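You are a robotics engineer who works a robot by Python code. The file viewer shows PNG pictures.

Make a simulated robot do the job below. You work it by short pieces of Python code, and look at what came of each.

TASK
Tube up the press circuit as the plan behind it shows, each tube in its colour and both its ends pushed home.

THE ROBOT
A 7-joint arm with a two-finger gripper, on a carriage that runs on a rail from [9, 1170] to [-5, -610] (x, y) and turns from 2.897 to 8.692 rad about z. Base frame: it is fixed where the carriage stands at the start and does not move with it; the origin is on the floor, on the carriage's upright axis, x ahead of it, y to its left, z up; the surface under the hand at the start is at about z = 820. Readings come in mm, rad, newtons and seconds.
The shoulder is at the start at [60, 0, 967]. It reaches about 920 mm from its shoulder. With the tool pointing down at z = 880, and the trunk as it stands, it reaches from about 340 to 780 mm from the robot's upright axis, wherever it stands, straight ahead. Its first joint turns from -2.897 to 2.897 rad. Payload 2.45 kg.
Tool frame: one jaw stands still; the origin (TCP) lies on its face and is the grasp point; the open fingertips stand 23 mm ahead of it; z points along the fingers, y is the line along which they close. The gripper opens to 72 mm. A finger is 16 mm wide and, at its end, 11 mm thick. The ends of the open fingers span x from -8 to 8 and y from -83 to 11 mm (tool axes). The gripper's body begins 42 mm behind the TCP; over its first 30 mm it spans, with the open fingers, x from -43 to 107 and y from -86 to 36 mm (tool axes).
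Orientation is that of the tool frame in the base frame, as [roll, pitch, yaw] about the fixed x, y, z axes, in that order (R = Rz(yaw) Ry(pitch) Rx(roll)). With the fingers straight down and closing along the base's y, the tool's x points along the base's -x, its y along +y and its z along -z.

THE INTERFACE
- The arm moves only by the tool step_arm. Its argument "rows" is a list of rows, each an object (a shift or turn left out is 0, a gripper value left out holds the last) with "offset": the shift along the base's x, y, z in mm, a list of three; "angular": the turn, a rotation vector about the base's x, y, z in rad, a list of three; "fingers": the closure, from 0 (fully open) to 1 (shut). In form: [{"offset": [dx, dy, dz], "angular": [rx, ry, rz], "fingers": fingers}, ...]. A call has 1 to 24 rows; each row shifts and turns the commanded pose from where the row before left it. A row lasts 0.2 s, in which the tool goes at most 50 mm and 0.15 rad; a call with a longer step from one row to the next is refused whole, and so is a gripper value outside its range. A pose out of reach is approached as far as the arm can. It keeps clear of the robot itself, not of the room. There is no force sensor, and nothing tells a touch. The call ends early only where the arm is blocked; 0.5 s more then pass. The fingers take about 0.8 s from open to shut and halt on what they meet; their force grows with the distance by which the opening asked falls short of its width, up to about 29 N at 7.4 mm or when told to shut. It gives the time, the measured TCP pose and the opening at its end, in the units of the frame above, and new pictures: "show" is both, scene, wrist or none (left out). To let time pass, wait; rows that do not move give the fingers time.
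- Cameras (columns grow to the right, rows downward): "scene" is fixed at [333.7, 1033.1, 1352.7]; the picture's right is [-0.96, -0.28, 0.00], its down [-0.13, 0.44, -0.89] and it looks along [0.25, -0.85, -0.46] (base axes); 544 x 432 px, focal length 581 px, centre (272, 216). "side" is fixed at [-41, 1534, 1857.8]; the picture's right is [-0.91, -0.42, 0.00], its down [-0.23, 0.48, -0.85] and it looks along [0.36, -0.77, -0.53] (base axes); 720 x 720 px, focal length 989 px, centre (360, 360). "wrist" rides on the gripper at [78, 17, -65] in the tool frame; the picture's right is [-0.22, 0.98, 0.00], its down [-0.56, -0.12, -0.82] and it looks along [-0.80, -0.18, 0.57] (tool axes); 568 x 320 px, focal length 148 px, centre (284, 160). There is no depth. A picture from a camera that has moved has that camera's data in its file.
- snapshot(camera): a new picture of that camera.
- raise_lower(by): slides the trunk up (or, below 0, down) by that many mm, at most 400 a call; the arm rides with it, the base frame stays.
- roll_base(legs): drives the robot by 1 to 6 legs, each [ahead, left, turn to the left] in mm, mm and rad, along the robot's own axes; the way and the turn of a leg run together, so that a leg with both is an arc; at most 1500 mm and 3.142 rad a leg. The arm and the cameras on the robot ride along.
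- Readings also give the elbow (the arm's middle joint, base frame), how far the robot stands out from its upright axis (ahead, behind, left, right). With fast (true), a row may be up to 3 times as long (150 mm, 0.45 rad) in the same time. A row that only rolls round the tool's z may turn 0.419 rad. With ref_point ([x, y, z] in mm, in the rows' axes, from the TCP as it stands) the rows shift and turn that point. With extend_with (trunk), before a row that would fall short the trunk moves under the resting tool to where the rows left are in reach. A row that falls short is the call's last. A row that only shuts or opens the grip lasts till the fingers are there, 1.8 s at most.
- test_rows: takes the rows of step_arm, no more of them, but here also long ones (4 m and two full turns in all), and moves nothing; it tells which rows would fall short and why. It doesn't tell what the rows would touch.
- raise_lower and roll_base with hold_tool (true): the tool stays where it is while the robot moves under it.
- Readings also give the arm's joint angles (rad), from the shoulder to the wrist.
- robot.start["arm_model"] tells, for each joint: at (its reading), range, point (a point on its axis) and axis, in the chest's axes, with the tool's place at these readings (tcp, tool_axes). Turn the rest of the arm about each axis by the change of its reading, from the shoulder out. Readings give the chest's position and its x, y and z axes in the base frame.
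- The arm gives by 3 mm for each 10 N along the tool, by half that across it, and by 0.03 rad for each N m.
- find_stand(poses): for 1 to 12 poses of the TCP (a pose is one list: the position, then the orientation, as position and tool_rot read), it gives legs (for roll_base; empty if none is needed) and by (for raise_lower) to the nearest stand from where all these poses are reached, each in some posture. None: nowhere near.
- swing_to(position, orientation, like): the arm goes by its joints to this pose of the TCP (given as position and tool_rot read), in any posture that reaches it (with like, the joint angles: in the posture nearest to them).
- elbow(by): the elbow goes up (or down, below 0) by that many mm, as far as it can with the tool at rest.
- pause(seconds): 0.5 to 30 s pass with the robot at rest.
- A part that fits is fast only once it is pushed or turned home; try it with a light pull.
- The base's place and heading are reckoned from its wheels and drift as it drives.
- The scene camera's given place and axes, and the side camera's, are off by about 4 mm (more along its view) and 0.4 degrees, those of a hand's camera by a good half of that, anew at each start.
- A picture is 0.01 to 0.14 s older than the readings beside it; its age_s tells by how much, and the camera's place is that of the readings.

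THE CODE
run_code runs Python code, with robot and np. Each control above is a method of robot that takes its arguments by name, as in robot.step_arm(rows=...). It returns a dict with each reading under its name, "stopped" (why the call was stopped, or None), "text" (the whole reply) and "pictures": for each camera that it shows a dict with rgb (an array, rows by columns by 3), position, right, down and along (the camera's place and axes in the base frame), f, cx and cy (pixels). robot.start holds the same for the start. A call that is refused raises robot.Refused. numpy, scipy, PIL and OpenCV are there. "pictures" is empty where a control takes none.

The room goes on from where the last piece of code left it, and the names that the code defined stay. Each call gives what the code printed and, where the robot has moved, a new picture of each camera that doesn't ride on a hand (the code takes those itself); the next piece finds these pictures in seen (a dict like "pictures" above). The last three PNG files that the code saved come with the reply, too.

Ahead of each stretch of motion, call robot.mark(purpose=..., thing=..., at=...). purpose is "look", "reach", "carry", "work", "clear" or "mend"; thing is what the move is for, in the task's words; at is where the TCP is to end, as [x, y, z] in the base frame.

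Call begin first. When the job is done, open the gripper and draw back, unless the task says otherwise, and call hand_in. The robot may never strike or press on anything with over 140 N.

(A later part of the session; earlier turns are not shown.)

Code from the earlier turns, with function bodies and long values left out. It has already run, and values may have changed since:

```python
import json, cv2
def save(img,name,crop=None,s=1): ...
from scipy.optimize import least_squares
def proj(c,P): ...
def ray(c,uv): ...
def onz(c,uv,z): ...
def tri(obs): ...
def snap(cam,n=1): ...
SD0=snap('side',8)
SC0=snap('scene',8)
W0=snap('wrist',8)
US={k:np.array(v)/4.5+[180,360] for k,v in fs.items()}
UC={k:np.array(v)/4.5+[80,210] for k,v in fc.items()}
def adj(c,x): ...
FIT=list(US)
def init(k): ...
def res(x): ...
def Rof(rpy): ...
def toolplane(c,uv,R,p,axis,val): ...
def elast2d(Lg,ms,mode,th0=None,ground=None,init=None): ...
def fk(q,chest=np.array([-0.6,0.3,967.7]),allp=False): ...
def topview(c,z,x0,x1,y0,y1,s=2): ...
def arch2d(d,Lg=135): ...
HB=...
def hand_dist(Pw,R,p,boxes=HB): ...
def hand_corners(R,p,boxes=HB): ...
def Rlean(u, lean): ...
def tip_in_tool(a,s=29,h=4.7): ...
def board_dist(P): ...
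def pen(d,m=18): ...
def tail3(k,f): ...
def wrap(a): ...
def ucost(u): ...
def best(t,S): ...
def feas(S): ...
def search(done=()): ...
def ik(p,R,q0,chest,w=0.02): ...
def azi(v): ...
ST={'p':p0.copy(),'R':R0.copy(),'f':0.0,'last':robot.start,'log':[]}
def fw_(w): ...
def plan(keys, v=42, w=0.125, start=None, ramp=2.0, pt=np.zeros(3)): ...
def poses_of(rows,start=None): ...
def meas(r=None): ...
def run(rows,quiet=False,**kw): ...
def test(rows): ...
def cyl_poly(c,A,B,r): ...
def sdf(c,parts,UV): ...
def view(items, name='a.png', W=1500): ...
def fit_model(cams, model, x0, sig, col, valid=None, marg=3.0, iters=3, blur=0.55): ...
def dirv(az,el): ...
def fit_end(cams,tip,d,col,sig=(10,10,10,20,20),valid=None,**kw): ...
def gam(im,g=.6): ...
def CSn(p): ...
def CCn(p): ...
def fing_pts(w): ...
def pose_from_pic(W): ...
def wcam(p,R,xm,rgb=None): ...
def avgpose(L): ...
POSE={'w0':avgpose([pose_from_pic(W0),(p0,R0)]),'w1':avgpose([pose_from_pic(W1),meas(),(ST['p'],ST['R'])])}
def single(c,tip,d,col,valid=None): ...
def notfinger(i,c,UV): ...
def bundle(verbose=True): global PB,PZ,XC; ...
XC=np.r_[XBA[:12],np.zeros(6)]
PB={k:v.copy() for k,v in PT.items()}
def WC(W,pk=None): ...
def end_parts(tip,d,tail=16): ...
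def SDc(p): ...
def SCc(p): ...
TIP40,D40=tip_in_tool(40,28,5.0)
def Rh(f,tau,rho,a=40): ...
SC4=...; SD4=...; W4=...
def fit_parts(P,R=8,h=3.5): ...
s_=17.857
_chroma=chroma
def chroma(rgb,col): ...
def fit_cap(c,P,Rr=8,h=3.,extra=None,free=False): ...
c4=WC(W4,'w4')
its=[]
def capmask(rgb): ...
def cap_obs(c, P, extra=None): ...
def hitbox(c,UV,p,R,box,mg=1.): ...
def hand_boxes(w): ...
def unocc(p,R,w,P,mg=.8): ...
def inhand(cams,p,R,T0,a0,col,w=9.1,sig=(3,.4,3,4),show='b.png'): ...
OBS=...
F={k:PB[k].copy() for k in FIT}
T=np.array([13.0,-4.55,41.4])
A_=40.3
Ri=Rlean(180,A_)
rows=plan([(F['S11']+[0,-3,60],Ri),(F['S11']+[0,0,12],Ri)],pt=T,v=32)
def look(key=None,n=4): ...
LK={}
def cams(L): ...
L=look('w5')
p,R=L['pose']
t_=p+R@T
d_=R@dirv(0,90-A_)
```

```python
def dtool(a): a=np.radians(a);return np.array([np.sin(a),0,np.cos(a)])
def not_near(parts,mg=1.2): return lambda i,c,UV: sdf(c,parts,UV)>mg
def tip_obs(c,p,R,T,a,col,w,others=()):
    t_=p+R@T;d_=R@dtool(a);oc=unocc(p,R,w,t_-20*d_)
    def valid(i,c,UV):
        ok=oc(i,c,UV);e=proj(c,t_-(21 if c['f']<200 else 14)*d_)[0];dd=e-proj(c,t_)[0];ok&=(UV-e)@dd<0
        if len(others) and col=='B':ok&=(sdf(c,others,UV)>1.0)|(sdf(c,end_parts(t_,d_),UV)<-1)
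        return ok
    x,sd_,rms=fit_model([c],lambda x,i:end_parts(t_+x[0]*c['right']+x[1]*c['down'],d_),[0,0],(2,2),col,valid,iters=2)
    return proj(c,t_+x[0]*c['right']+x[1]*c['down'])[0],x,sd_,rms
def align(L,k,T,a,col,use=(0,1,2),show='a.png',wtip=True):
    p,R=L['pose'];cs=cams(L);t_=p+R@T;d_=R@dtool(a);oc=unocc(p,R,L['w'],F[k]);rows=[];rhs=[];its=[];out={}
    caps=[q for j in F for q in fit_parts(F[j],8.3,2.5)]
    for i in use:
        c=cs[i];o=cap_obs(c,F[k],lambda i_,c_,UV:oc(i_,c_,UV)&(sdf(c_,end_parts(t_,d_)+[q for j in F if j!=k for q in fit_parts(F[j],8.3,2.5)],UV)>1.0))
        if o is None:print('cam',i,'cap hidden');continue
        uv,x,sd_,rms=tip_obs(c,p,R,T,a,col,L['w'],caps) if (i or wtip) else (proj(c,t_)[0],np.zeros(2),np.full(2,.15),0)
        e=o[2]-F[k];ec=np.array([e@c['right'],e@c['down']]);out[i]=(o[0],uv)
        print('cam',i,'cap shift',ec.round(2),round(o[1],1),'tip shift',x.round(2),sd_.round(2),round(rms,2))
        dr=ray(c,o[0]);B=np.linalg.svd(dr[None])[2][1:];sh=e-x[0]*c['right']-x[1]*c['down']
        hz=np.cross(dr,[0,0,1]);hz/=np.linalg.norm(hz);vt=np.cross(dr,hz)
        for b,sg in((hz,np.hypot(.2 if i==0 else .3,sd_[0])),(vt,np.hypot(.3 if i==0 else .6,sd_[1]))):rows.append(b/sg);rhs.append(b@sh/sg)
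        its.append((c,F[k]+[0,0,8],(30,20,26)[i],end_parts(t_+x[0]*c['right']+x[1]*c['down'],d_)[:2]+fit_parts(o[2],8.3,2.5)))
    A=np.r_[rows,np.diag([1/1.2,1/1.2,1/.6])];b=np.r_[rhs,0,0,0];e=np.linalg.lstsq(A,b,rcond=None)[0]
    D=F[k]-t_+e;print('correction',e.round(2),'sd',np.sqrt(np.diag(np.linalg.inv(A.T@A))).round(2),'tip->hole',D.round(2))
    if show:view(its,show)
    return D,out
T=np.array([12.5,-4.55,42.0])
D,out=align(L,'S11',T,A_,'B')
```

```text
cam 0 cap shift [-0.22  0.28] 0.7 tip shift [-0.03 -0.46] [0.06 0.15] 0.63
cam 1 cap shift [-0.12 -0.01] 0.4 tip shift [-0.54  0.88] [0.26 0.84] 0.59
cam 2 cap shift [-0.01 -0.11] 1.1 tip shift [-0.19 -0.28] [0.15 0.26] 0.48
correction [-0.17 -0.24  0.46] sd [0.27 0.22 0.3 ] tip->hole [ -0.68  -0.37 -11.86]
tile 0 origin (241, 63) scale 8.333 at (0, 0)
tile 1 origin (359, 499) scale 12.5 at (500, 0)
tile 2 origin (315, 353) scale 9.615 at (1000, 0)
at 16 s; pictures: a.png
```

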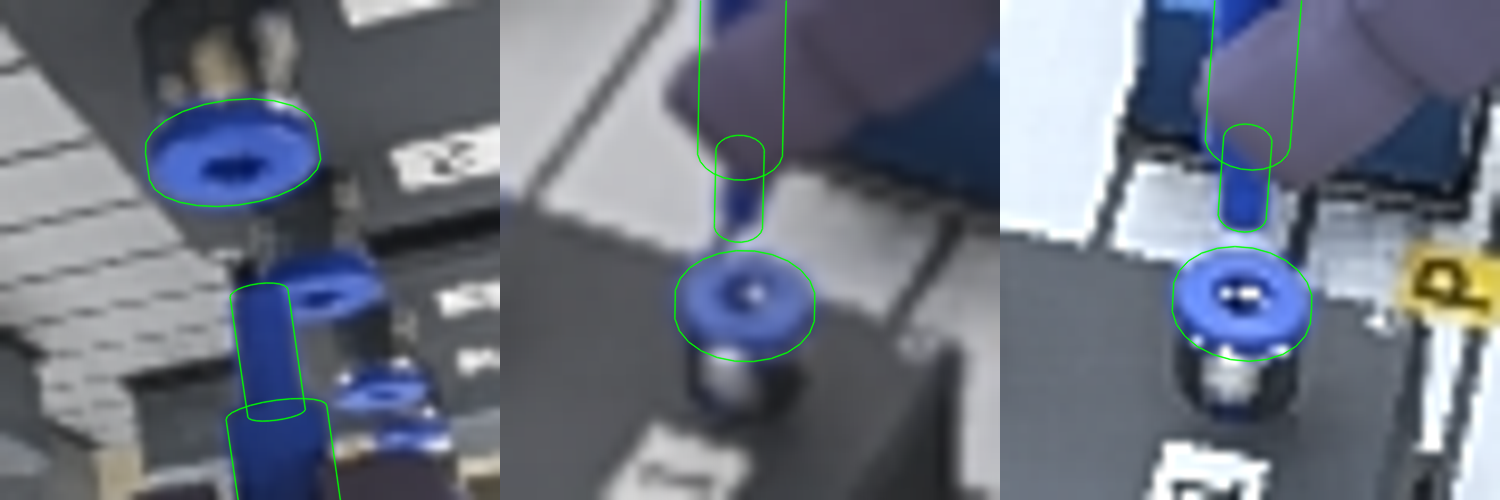

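```python
def mv(v,f=None):
    r={'offset':[float(x) for x in v]}
    if f is not None:r['fingers']=float(f)
    return r
robot.mark(purpose='work',thing='push blue tube into S1.1',at=list(map(float,ST['p']+D-[0,0,11.5])))
r=run([mv([D[0],D[1],-5]),mv([0,0,-4]),mv([0,0,D[2]+9]),mv([0,0,-2.5]),mv([0,0,-2.5])])
def check(L,k,T,a,name='a.png'):
    p,R=L['pose'];t_=p+R@T;d_=R@dtool(a)
    view([(c,F[k]+[0,0,8],h,end_parts(t_,d_)[1:2]+fit_parts(F[k],8.3,2.5)) for c,h in zip(cams(L),(30,20,26))],name);print('tip below top',(F[k]-t_).round(1))
L=look();check(L,'S11',T,A_)
```

```text
t 17.2 pos [387.1 527.9 914.1] err [-0.7  0.4  3.5] [ 0.002 -0.009  0.001] w 9.1 q [-0.71  0.9   0.82  1.57 -1.91  1.49  1.64] stop None
pic pose err [-0.4  0.6  3.2]
tile 0 origin (244, 82) scale 8.333 at (0, 0)
tile 1 origin (359, 499) scale 12.5 at (500, 0)
tile 2 origin (315, 353) scale 9.615 at (1000, 0)
tip below top [ 0.1 -0.   2.7]
at 17 s; pictures: scene, side, a.png
```

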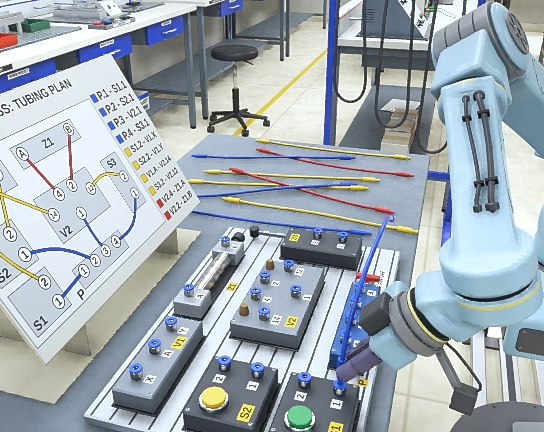

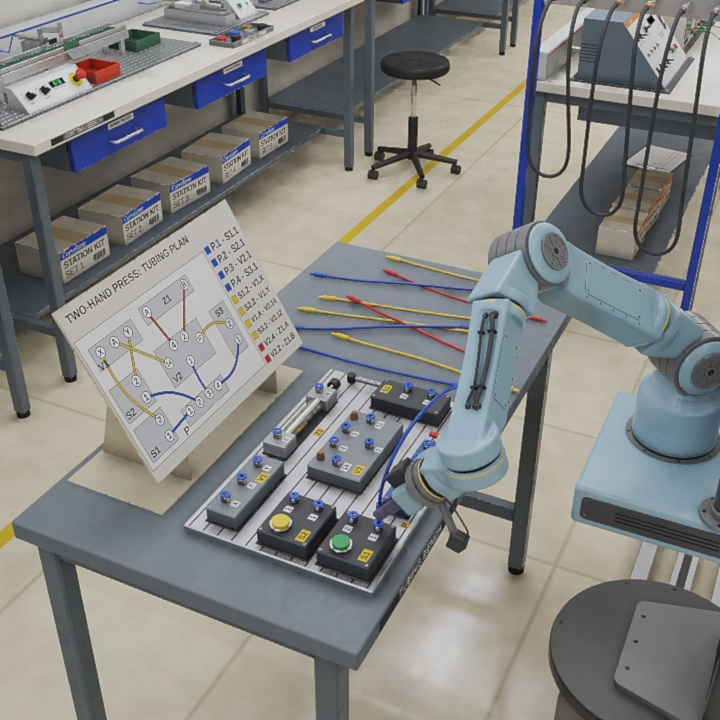

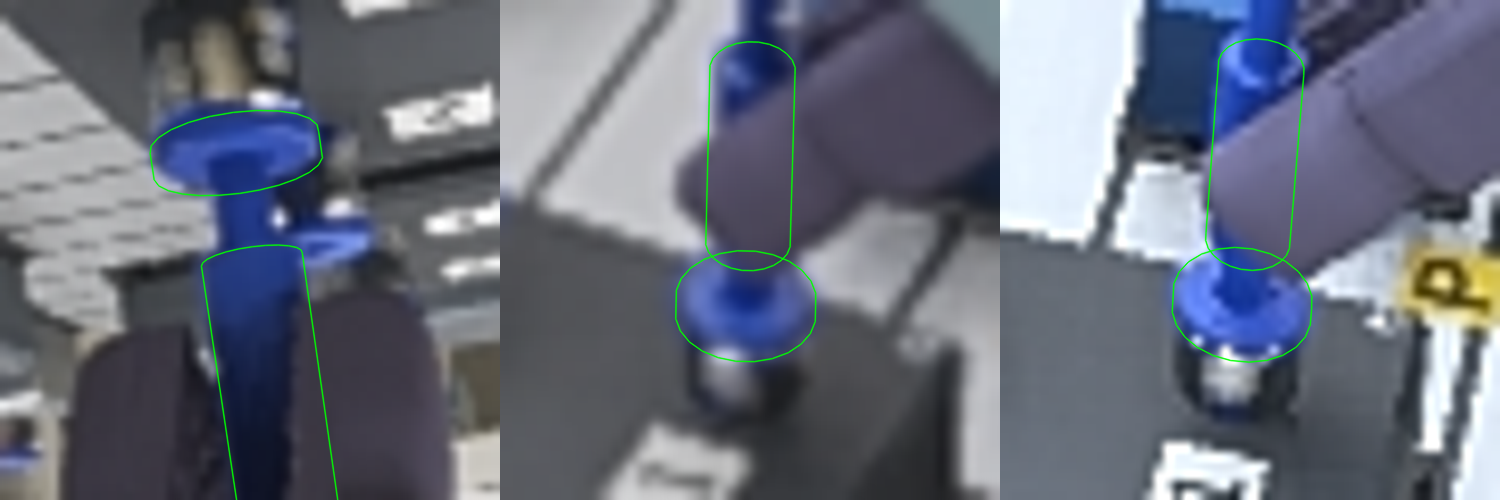

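```python
r=run([mv([0,0,-2]),mv([0,0,-2]),mv([0,0,-2])])
L=look();check(L,'S11',T,A_)
```

```text
t 18.0 pos [387.  527.5 909.9] err [-0.8  0.   5.3] [ 0.    -0.011 -0.003] w 9.1 q [-0.71  0.9   0.81  1.57 -1.92  1.49  1.65] stop None
pic pose err [0.5 0.6 5.2]
tile 0 origin (245, 88) scale 8.333 at (0, 0)
tile 1 origin (359, 499) scale 12.5 at (500, 0)
tile 2 origin (315, 353) scale 9.615 at (1000, 0)
tip below top [-0.2  0.2  7.4]
at 18 s; pictures: scene, side, a.png
```

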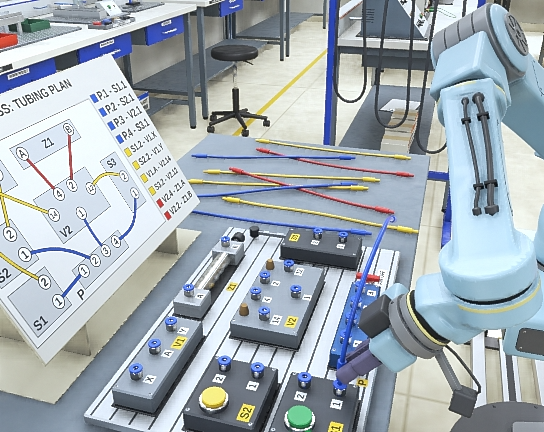

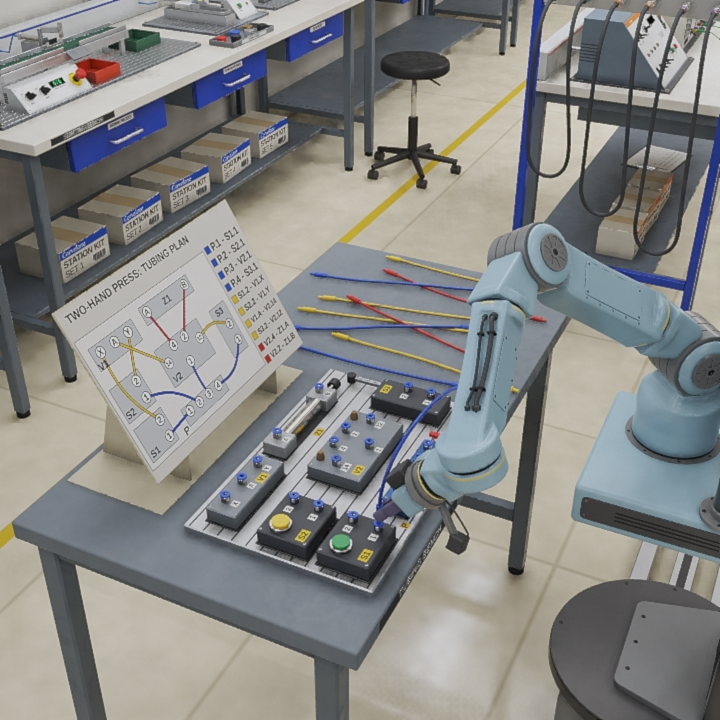

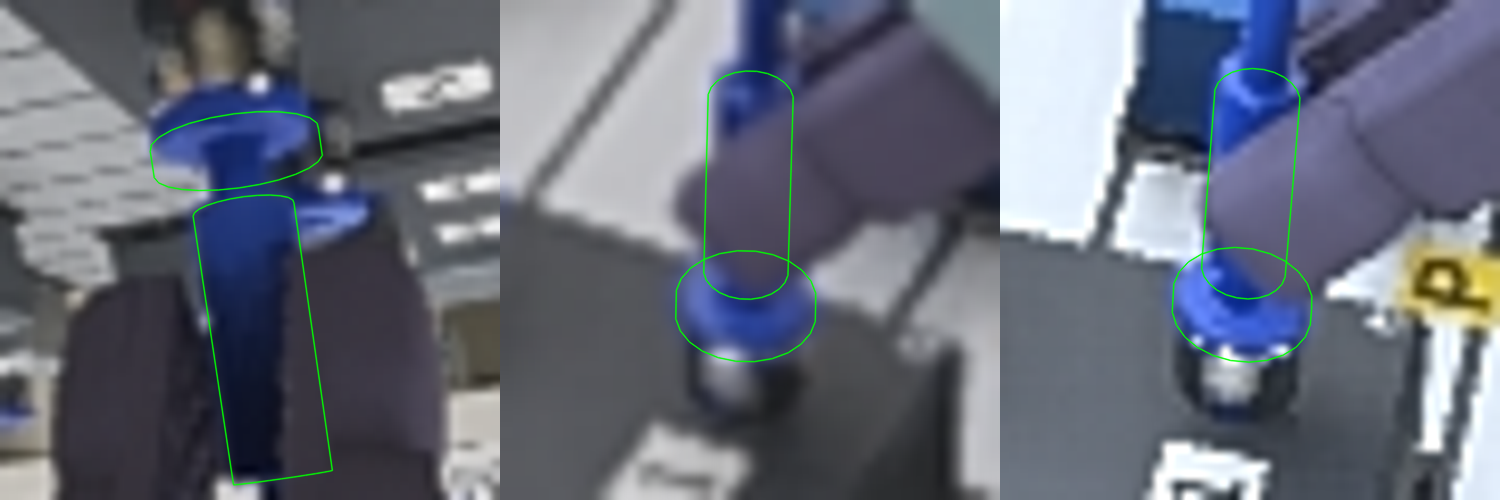

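```python
def look(key=None,n=4,load=False):
    W=snap('wrist',n);S=snap('side',n);C=snap('scene',n)
    po=avgpose([pose_from_pic(W),meas()]+([] if load else [(ST['p']+OFF,ST['R'])]));print('pic pose err',(pose_from_pic(W)[0]-ST['p']).round(1))
    L={'W':W,'S':S,'C':C,'pose':po,'w':ST['last']['width']}
    if key:POSE[key]=po;LK[key]=L
    return L
OFF=np.array([0,.5,.4])
r=run([mv([0,0,-2.5]),mv([0,0,-2.5]),mv([0,0,-2.5])])
L=look(load=True);check(L,'S11',T,A_)
```

```text
t 18.7 pos [386.5 527.1 905.6] err [-1.3 -0.4  8.5] [ 0.002 -0.012 -0.002] w 9.1 q [-0.72  0.91  0.81  1.57 -1.93  1.49  1.67] stop None
pic pose err [-1.1  1.1  7.4]
tile 0 origin (246, 92) scale 8.333 at (0, 0)
tile 1 origin (359, 499) scale 12.5 at (500, 0)
tile 2 origin (315, 353) scale 9.615 at (1000, 0)
tip below top [ 0.6 -0.1 10.4]
at 19 s; pictures: scene, side, a.png
```

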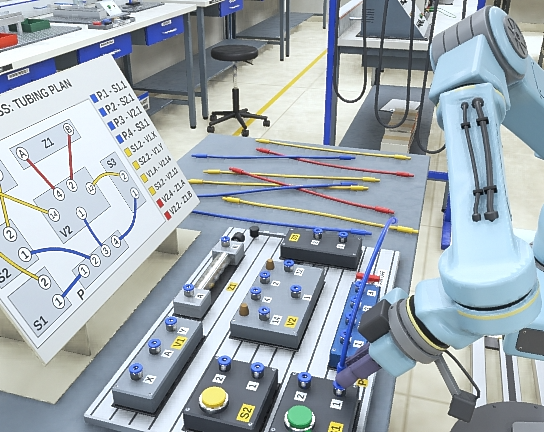

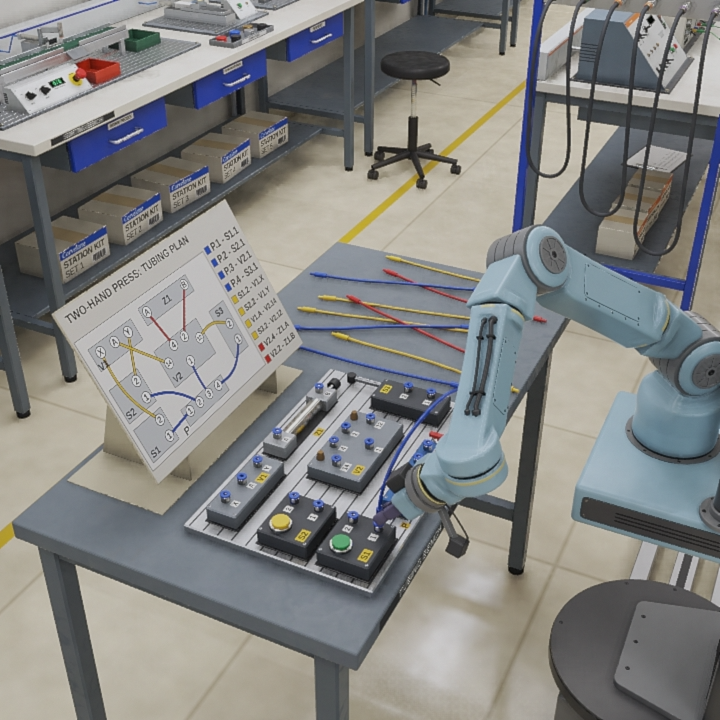

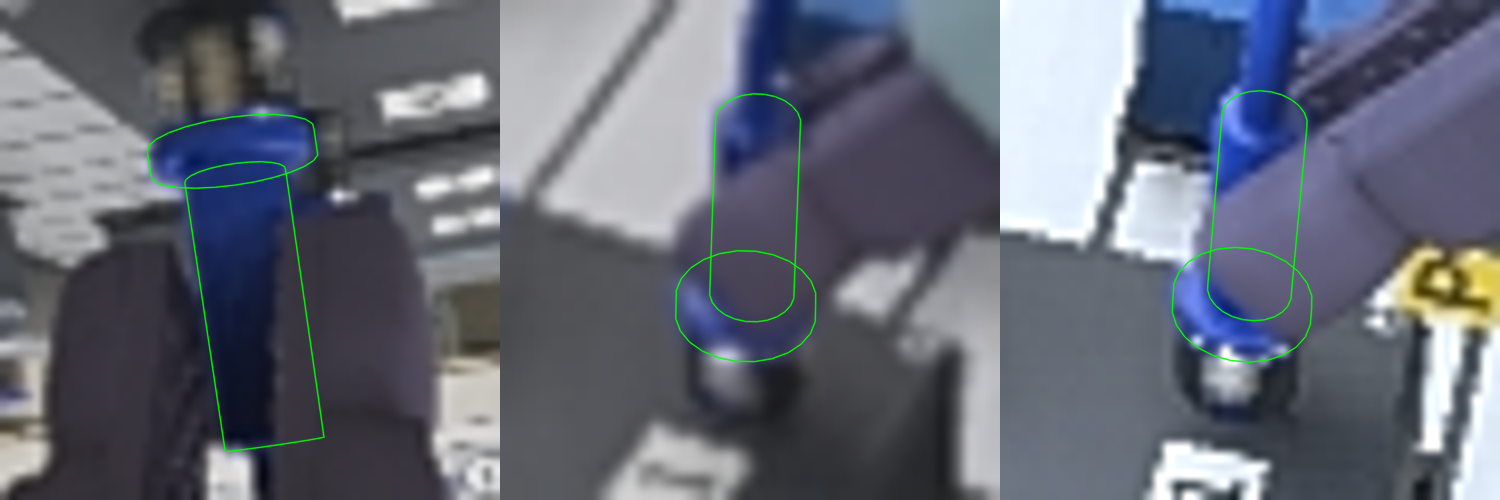

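```python
La=L
r=run([mv([0,0,-1.5]),mv([0,0,-1.5])])
L=look(load=True);check(L,'S11',T,A_)
def flow(Wa,Wb,box):
    x0,y0,x1,y1=box;a=cv2.cvtColor(Wa['rgb'],cv2.COLOR_RGB2GRAY).astype(np.float32);b=cv2.cvtColor(Wb['rgb'],cv2.COLOR_RGB2GRAY).astype(np.float32)
    M=np.array([[1,0,x0],[0,1,y0]],np.float32);cc,M=cv2.findTransformECC(a[y0:y1,x0:x1].copy(),b,M,cv2.MOTION_TRANSLATION,(3,100,1e-5),None,3)
    return (M[:,2]-[x0,y0]).round(2),round(cc,3)
print(flow(La['W'],L['W'],(258,88,286,108)),flow(La['W'],L['W'],(270,135,284,152)))
im=np.hstack([gam(La['W']['rgb'])[85:155,250:300],gam(L['W']['rgb'])[85:155,250:300]]);save(im,'b.png',s=12)
```

```text
t 19.2 pos [386.4 527.1 905.5] err [-1.4 -0.4 11.4] [ 0.003 -0.019 -0.002] w 9.1 q [-0.72  0.91  0.8   1.57 -1.93  1.49  1.67] stop None
pic pose err [-1.6  1.  11.1]
tile 0 origin (246, 91) scale 8.333 at (0, 0)
tile 1 origin (359, 499) scale 12.5 at (500, 0)
tile 2 origin (315, 353) scale 9.615 at (1000, 0)
tip below top [ 0.7 -0.  10. ]
(array([-0.04,  0.07]), 0.954) (array([ 0.16, -0.08]), 0.993)
at 20 s; pictures: scene, side, a.png, b.png
```

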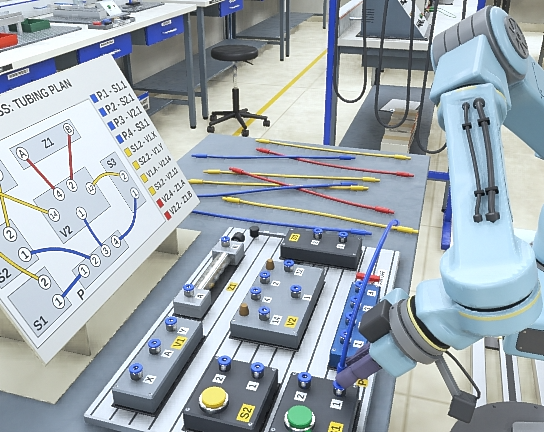

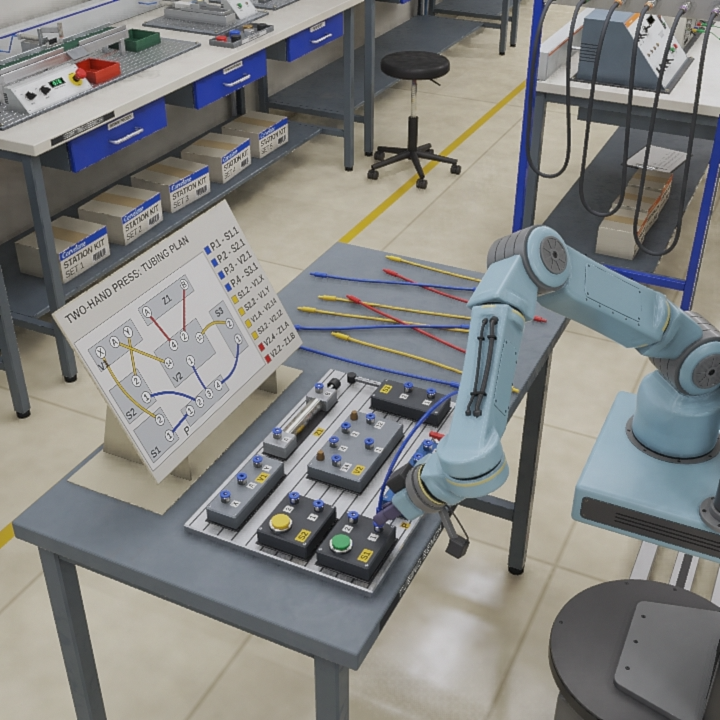

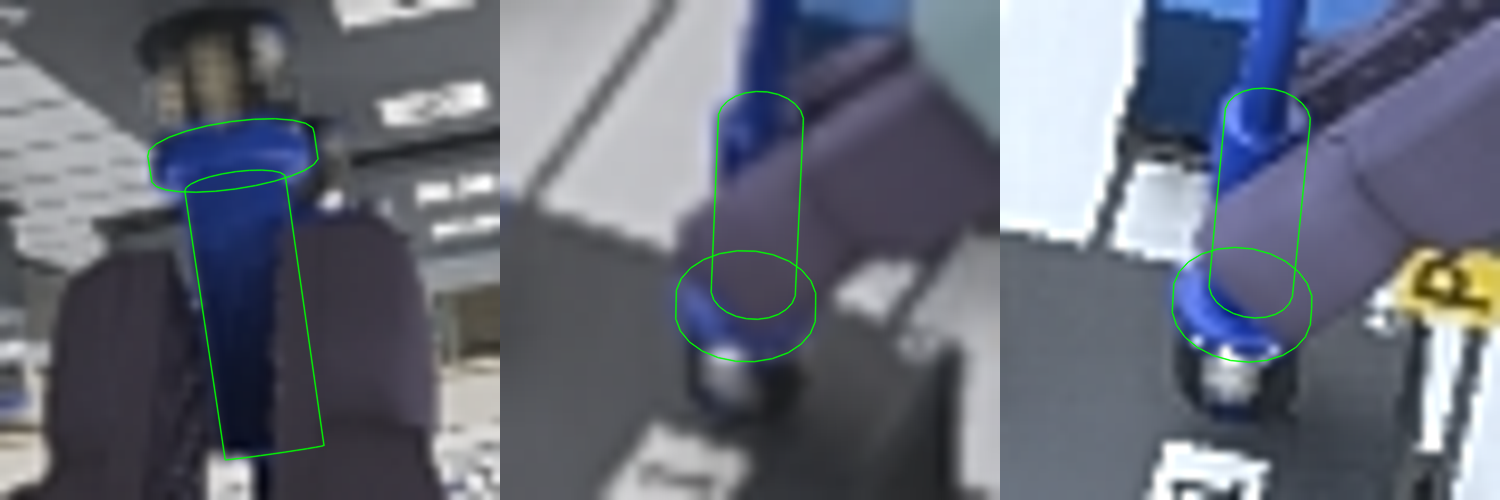

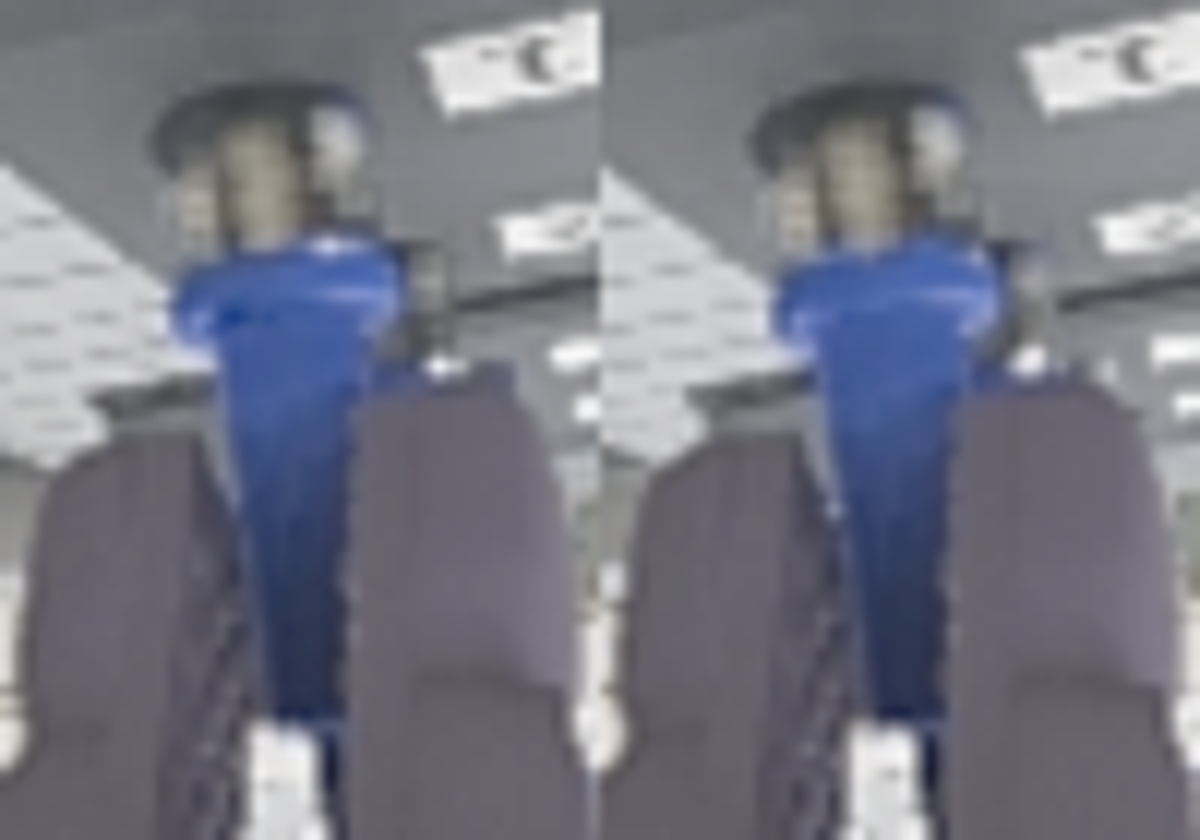

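```python
Lb=L
r=run([mv([0,0,5.5]),mv([0,0,5]),mv([0,0,2]),mv([0,0,1.5])])
L=look(load=True);print(flow(Lb['W'],L['W'],(258,88,286,108)),flow(Lb['W'],L['W'],(270,135,284,152)))
im=np.hstack([gam(Lb['W']['rgb'])[85:155,250:300],gam(L['W']['rgb'])[85:155,250:300]]);save(im,'b.png',s=10)
save(L['W']['rgb'],'w.png',s=2)
```

```text
t 20.7 pos [387.4 528.3 905.1] err [-0.4  0.8 -3. ] [-0.001  0.007  0.001] w 9.1 q [-0.71  0.91  0.81  1.57 -1.9   1.48  1.65] stop None
pic pose err [ 0.2  0.3 -2.9]
(array([0.05, 0.2 ]), 0.92) (array([0.15, 0.2 ]), 0.99)
at 21 s; pictures: scene, side, b.png, w.png
```

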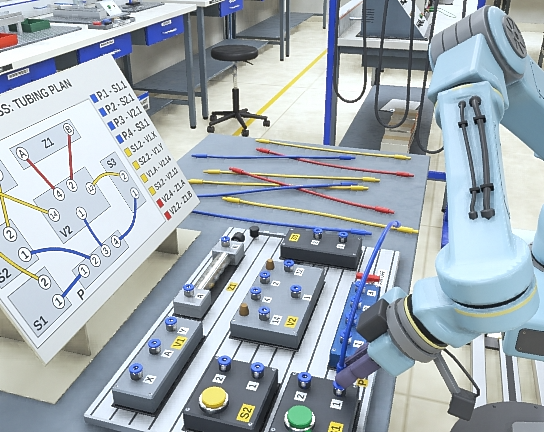

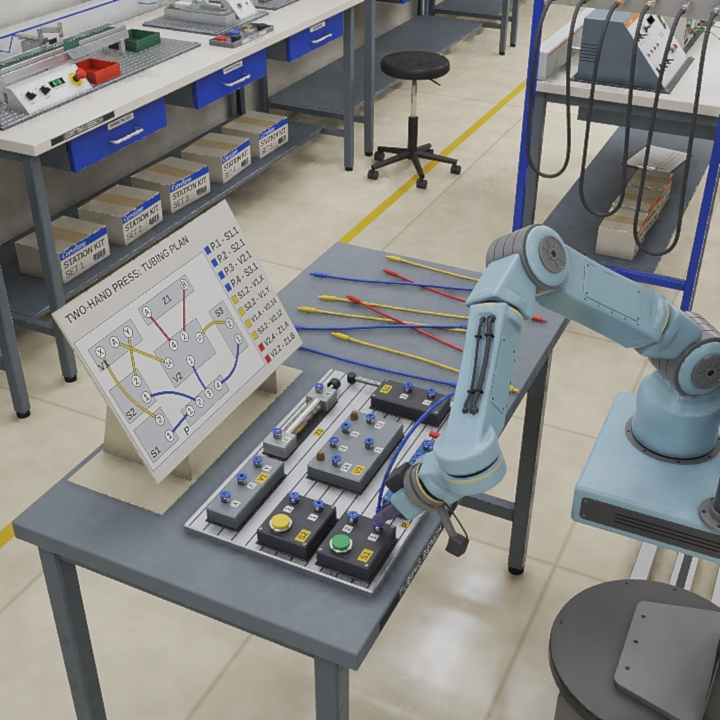

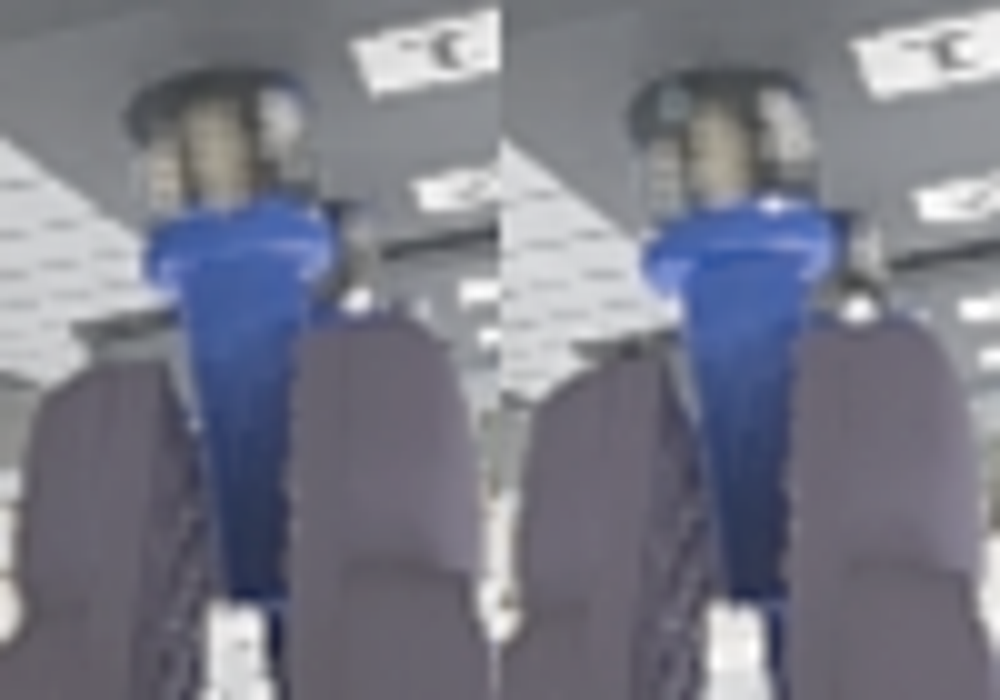

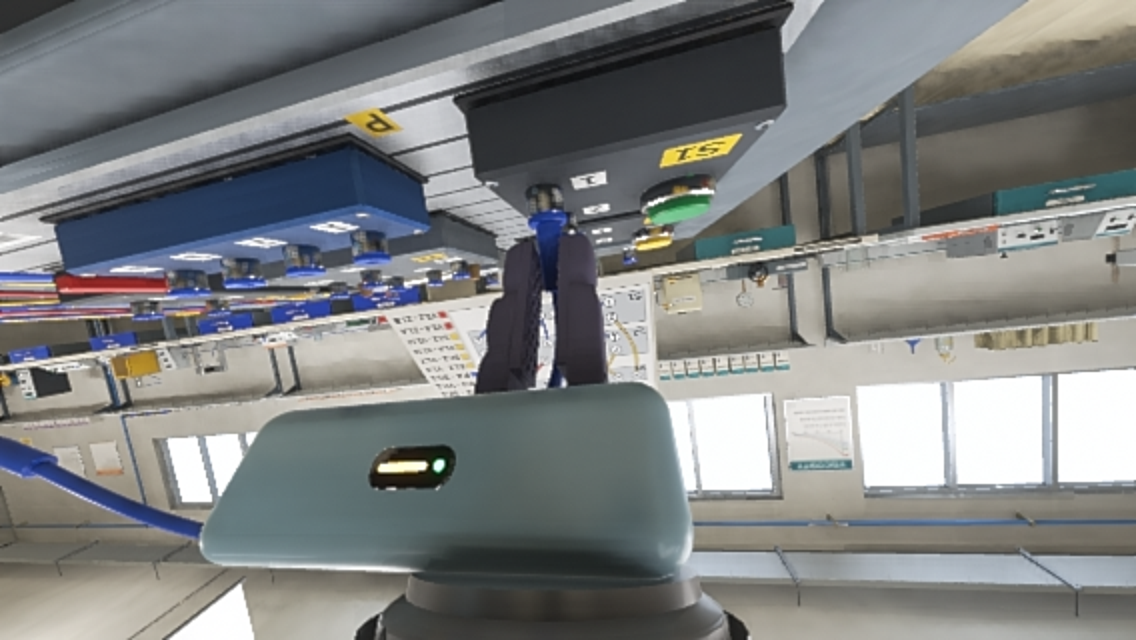

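```python
SEAT_REF=L['W']['rgb'].copy()
R=ST['R'];pe=ST['p']+[0,0,-3]+R@[0,4,-70]+[0,0,25]
robot.mark(purpose='clear',thing='blue tube in S1.1',at=list(map(float,pe)))
rows=[mv([0,0,-3]),mv([0,0,0],fw_(26)),mv(R@[0,4,0])]
st=poses_of(rows)[-1]
rows+=plan([(st[0]+R@[0,0,-30],R),(pe,R)],start=(st[0],st[1],fw_(26)),v=35,ramp=1.5)
r=run(rows)
L=look('w6');save(L['W']['rgb'],'w.png',s=2)
view([(c,F['S11']+[0,0,12],h) for c,h in zip(cams(L),(30,20,26))])
```

```text
t 22.9 pos [342.  532.7 983.2] err [-0.5  1.2 -0.3] [0.001 0.001 0.   ] w 25.8 q [-0.76  0.78  0.85  1.55 -1.82  1.6   1.54] stop None
pic pose err [-2.3  0.5  0.7]
tile 0 origin (241, 30) scale 8.333 at (0, 0)
tile 1 origin (359, 497) scale 12.5 at (500, 0)
tile 2 origin (315, 350) scale 9.615 at (1000, 0)
at 23 s; pictures: scene, side, w.png, a.png
```

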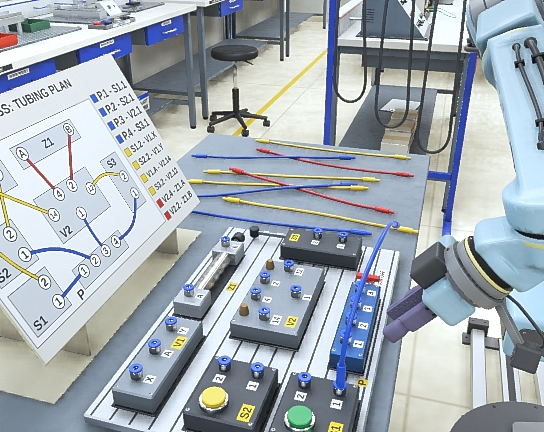

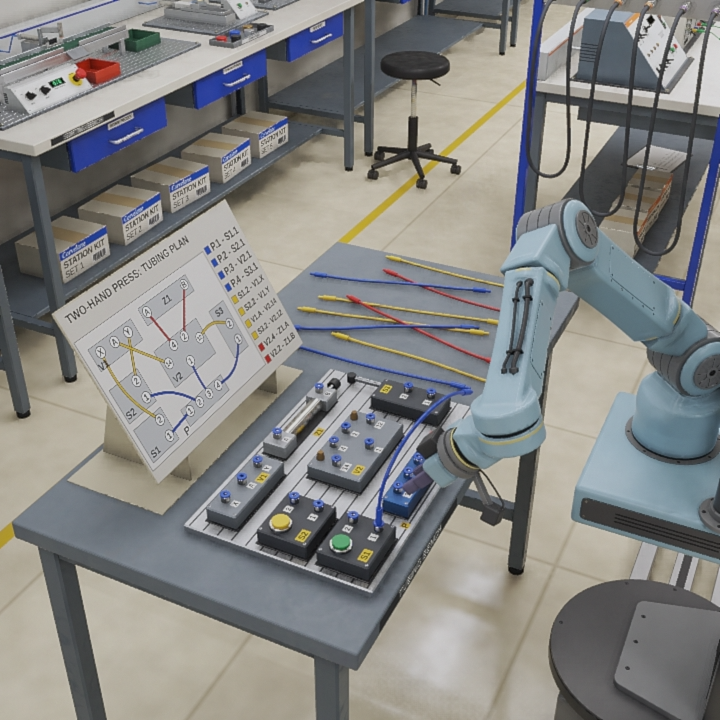

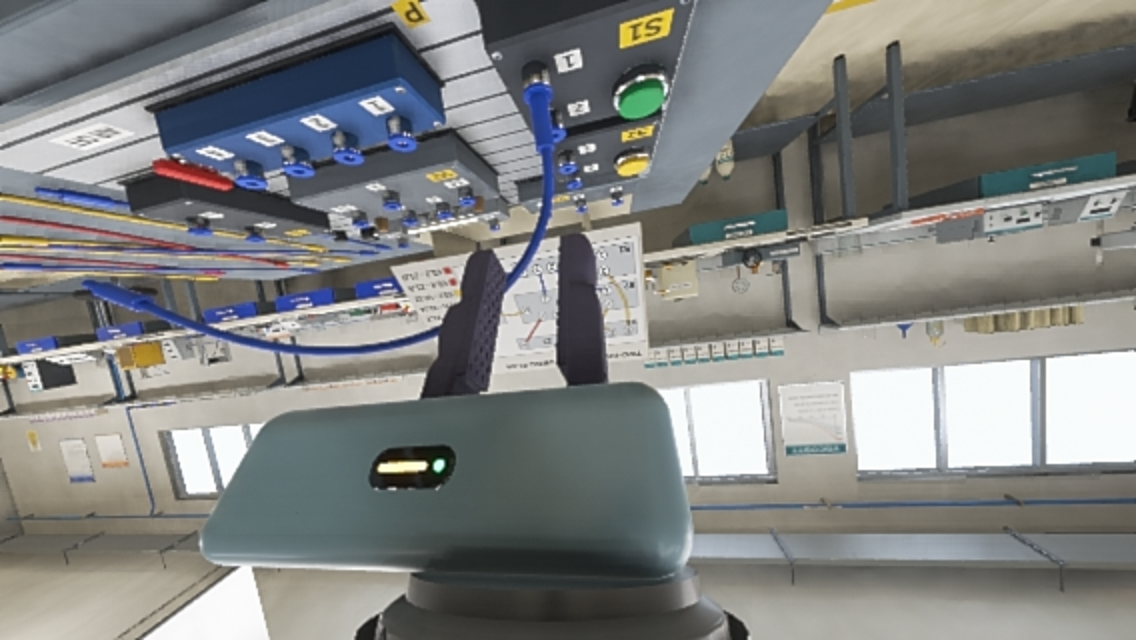

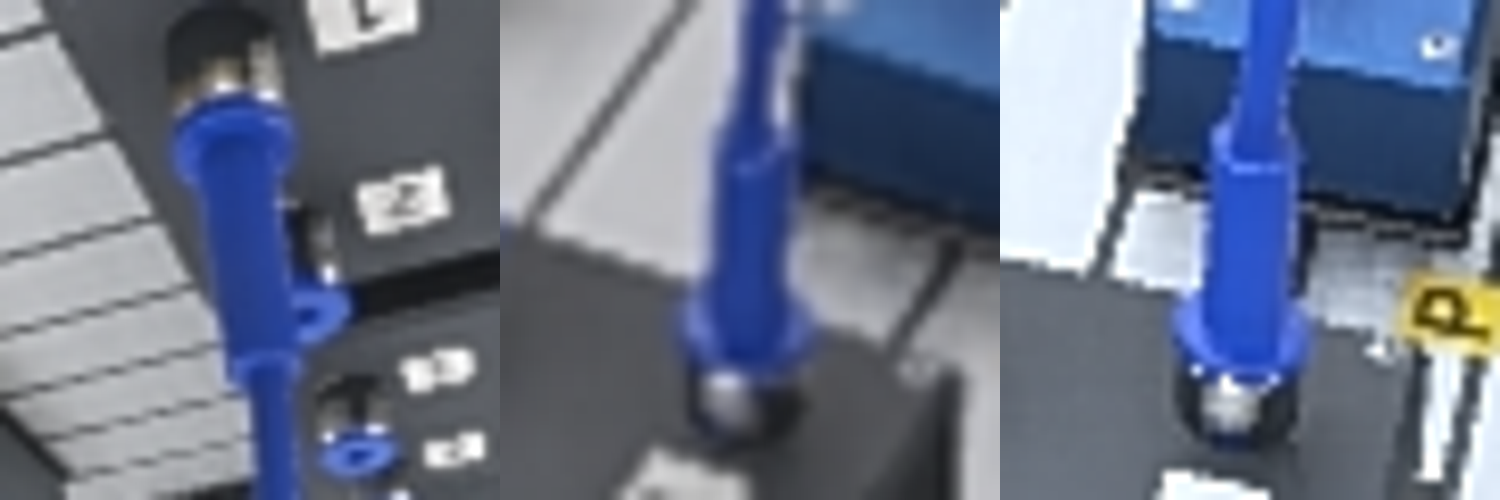

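```python
def add_caps(pk,keys,thr=1.5,extra=None,show=None):
    L=LK[pk];c=cams(L)[0];oc=None;its=[]
    for k in keys:
        oc=unocc(*L['pose'],L['w'],F[k]);oth=[q for j in F if j!=k for q in fit_parts(F[j],8.3,2.5) if (F[j]-c['position'])@c['along']>30]
        o=cap_obs(c,F[k],lambda i,c_,UV:oc(i,c_,UV)&(sdf(c_,oth,UV)>1.0))
        if o is None:continue
        print(k,(o[0]-proj(c,F[k])[0]).round(1),round(o[1],1),end='; ');its.append((c,o[2],14,fit_parts(o[2],8.3,2.5)))
        if o[1]<thr:OBS.append(('wrist',pk,k,o[0],.3))
    print()
    if show:view(its[:6],show,W=1200)
add_caps('w5',['S11','P1','P2','P3']);add_caps('w6',['P1','P2','P3','P4','S21','V21'],show='b.png')
bundle();F={k:PB[k].copy() for k in FIT};print({k:F[k].round(1) for k in('P1','P2','P3','P4','S11')})
cs=cams(L)
E,e=tri([(cs[0],(42,142.5)),(cs[1],(471,391.5)),(cs[2],(395,226))]);print(E,e)
tip,d=fit_end(cs[:2],E,dirv(264,-25),'B',sig=(5,5,5,6,6))
view([(c,tip-20*d,h,end_parts(tip,d)) for c,h in zip(cs,(30,20,20))])
```

```text
S11 [-0.3  0.3] 0.7; P1 [-0.2  0.3] 1.0; P2 [-0.1  0.1] 1.0; P3 [-0.   0.2] 1.1; 
P1 [-0.1  0.3] 1.1; P2 [ 0.2 -0.1] 1.0; P3 [0.3 0.1] 1.0; P4 [1.1 0.3] 1.2; S21 [-0.2  0.3] 0.7; V21 [ 0.  -0.4] 0.6; 
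tile 0 origin (187, 58) scale 14.286 at (0, 0)
tile 1 origin (160, 65) scale 14.286 at (400, 0)
tile 2 origin (135, 72) scale 14.286 at (800, 0)
tile 3 origin (112, 78) scale 14.286 at (0, 400)
tile 4 origin (270, 71) scale 14.286 at (400, 400)
tile 5 origin (182, 89) scale 14.286 at (800, 400)
cams [ 5.6334 -2.6688  6.3335  0.0034  0.0067  0.0063  6.5651 -0.8658  0.0815 -0.0039 -0.0001 -0.0063  1.0451  3.9572 -1.9869  0.0007 -0.0014  0.0042] z [875.6 820.2] sd [0.4476 0.3768 0.4256 0.0014 0.0019 0.0014 0.4465 0.6807] rms 0.6
   ('wrist', 'w1', array([ 7.2,  0. , 22.6])) [-0.92  0.27]
   ('wrist', 'w0', array([ 7.2,  0. , 22.6])) [-1.6   0.61]
   ('side', None, 'P1') [ 0.   -1.02]
{'P1': array([414.2, 431. , 875.6]), 'P2': array([414.1, 390.9, 875.5]), 'P3': array([413.4, 351.4, 875.6]), 'P4': array([412.4, 311.8, 875.6]), 'S11': array([405.4, 523.1, 875.6])}
[375.55958348 218.17395479 931.22916472] [array([ 2.2 , -1.35]), array([-0.16, -0.16]), array([ 1.39, -0.87])]
end [375.9 216.8 932.2 260.3 -29.9] sd [0.22 0.41 0.15 0.58 0.35] rms 0.71
tile 0 origin (29, 118) scale 8.333 at (0, 0)
tile 1 origin (446, 370) scale 12.5 at (500, 0)
tile 2 origin (374, 203) scale 12.5 at (1000, 0)
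at 23 s; pictures: b.png, a.png
```

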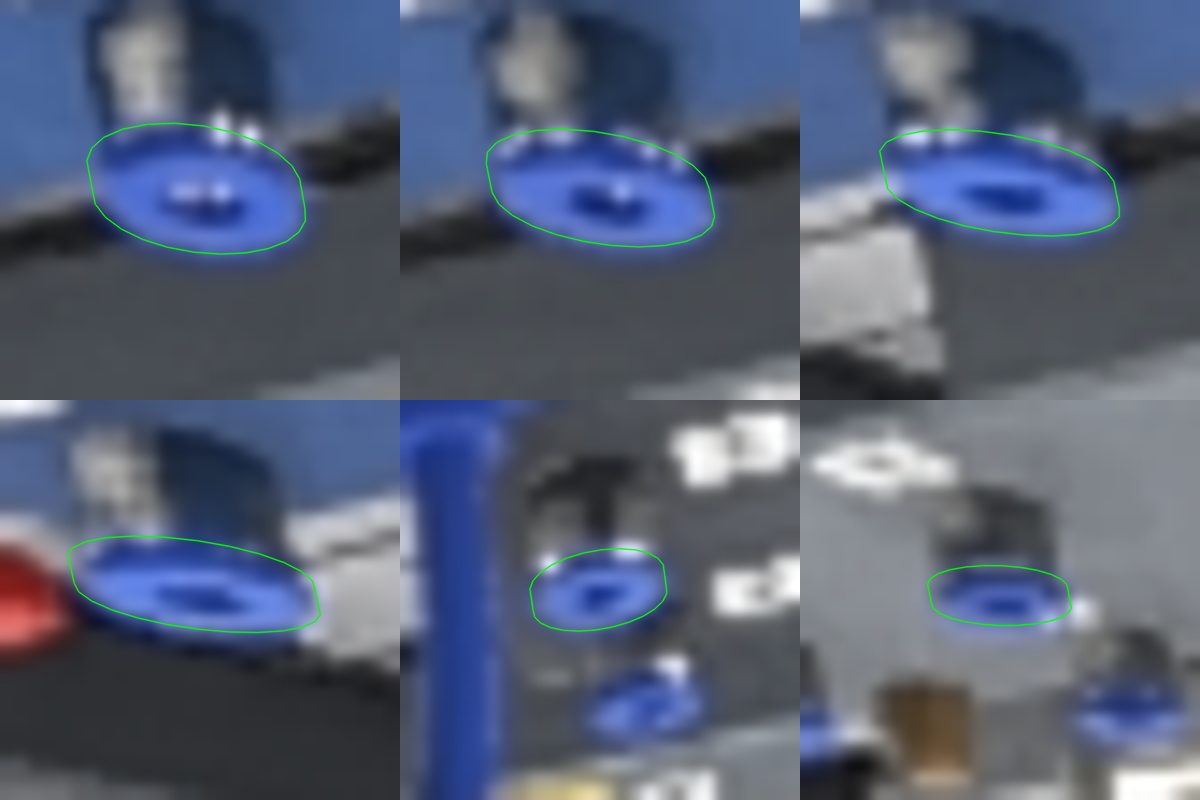

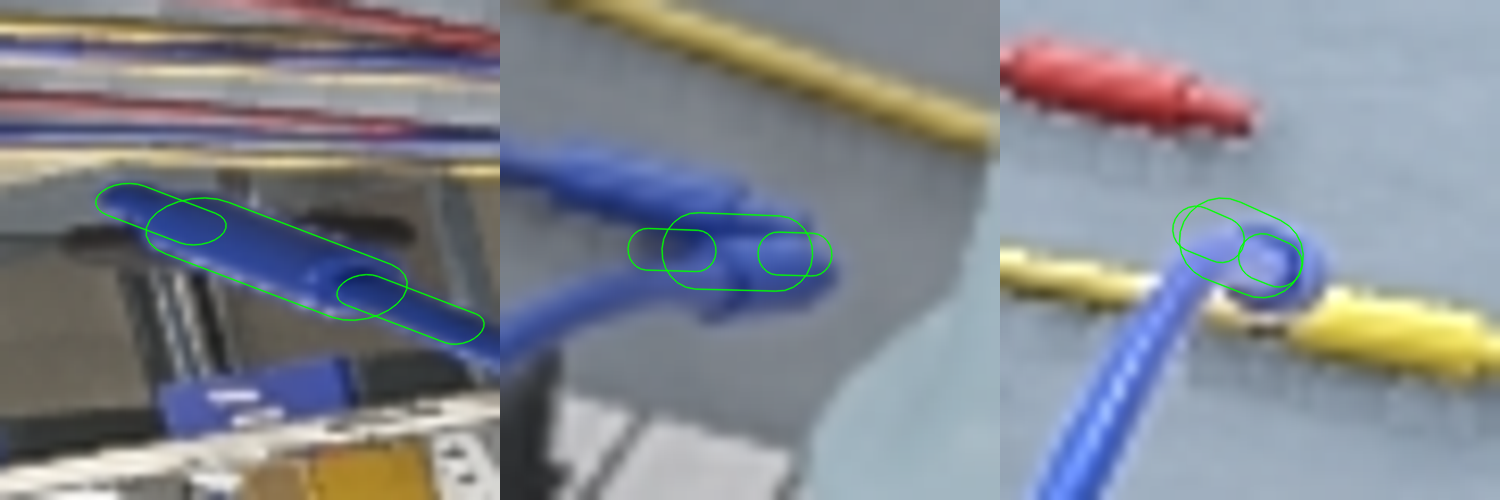

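```python
tip,d=fit_end([cs[0],cs[2]],[374,215,928],dirv(264,-25),'B',sig=(5,5,5,3,6))
view([(c,tip-20*d,h,end_parts(tip,d)) for c,h in zip(cs,(30,20,20))])
el=np.degrees(np.arcsin(d[2]))
for Lg,ms in((150,1),(155,1),(160,1),(160,2),(170,2),(175,3)):
    Q,t2=elast2d(Lg,ms,'up',np.pi/2);print(Lg,ms,Q[-1].round(0),np.degrees(t2[-1]).round(0),Q[:,1].max().round(0))
print('seen',np.linalg.norm((tip-F['S11'])[:2]),tip[2]-865)
```

```text
end [374.6 219.6 933.  262.8 -28.1] sd [0.27 0.54 0.17 0.63 0.37] rms 0.48
tile 0 origin (28, 118) scale 8.333 at (0, 0)
tile 1 origin (447, 371) scale 12.5 at (500, 0)
tile 2 origin (375, 204) scale 12.5 at (1000, 0)
150 1 [301.  10.] -35.0 115.0
155 1 [309.  49.] -26.0 124.0
160 1 [313.  94.] -17.0 136.0
160 2 [293.  -4.] -40.0 114.0
170 2 [308.  64.] -25.0 131.0
175 3 [298.  23.] -35.0 122.0
seen 305.0200915605526 67.9675667419242
at 23 s; pictures: a.png
```

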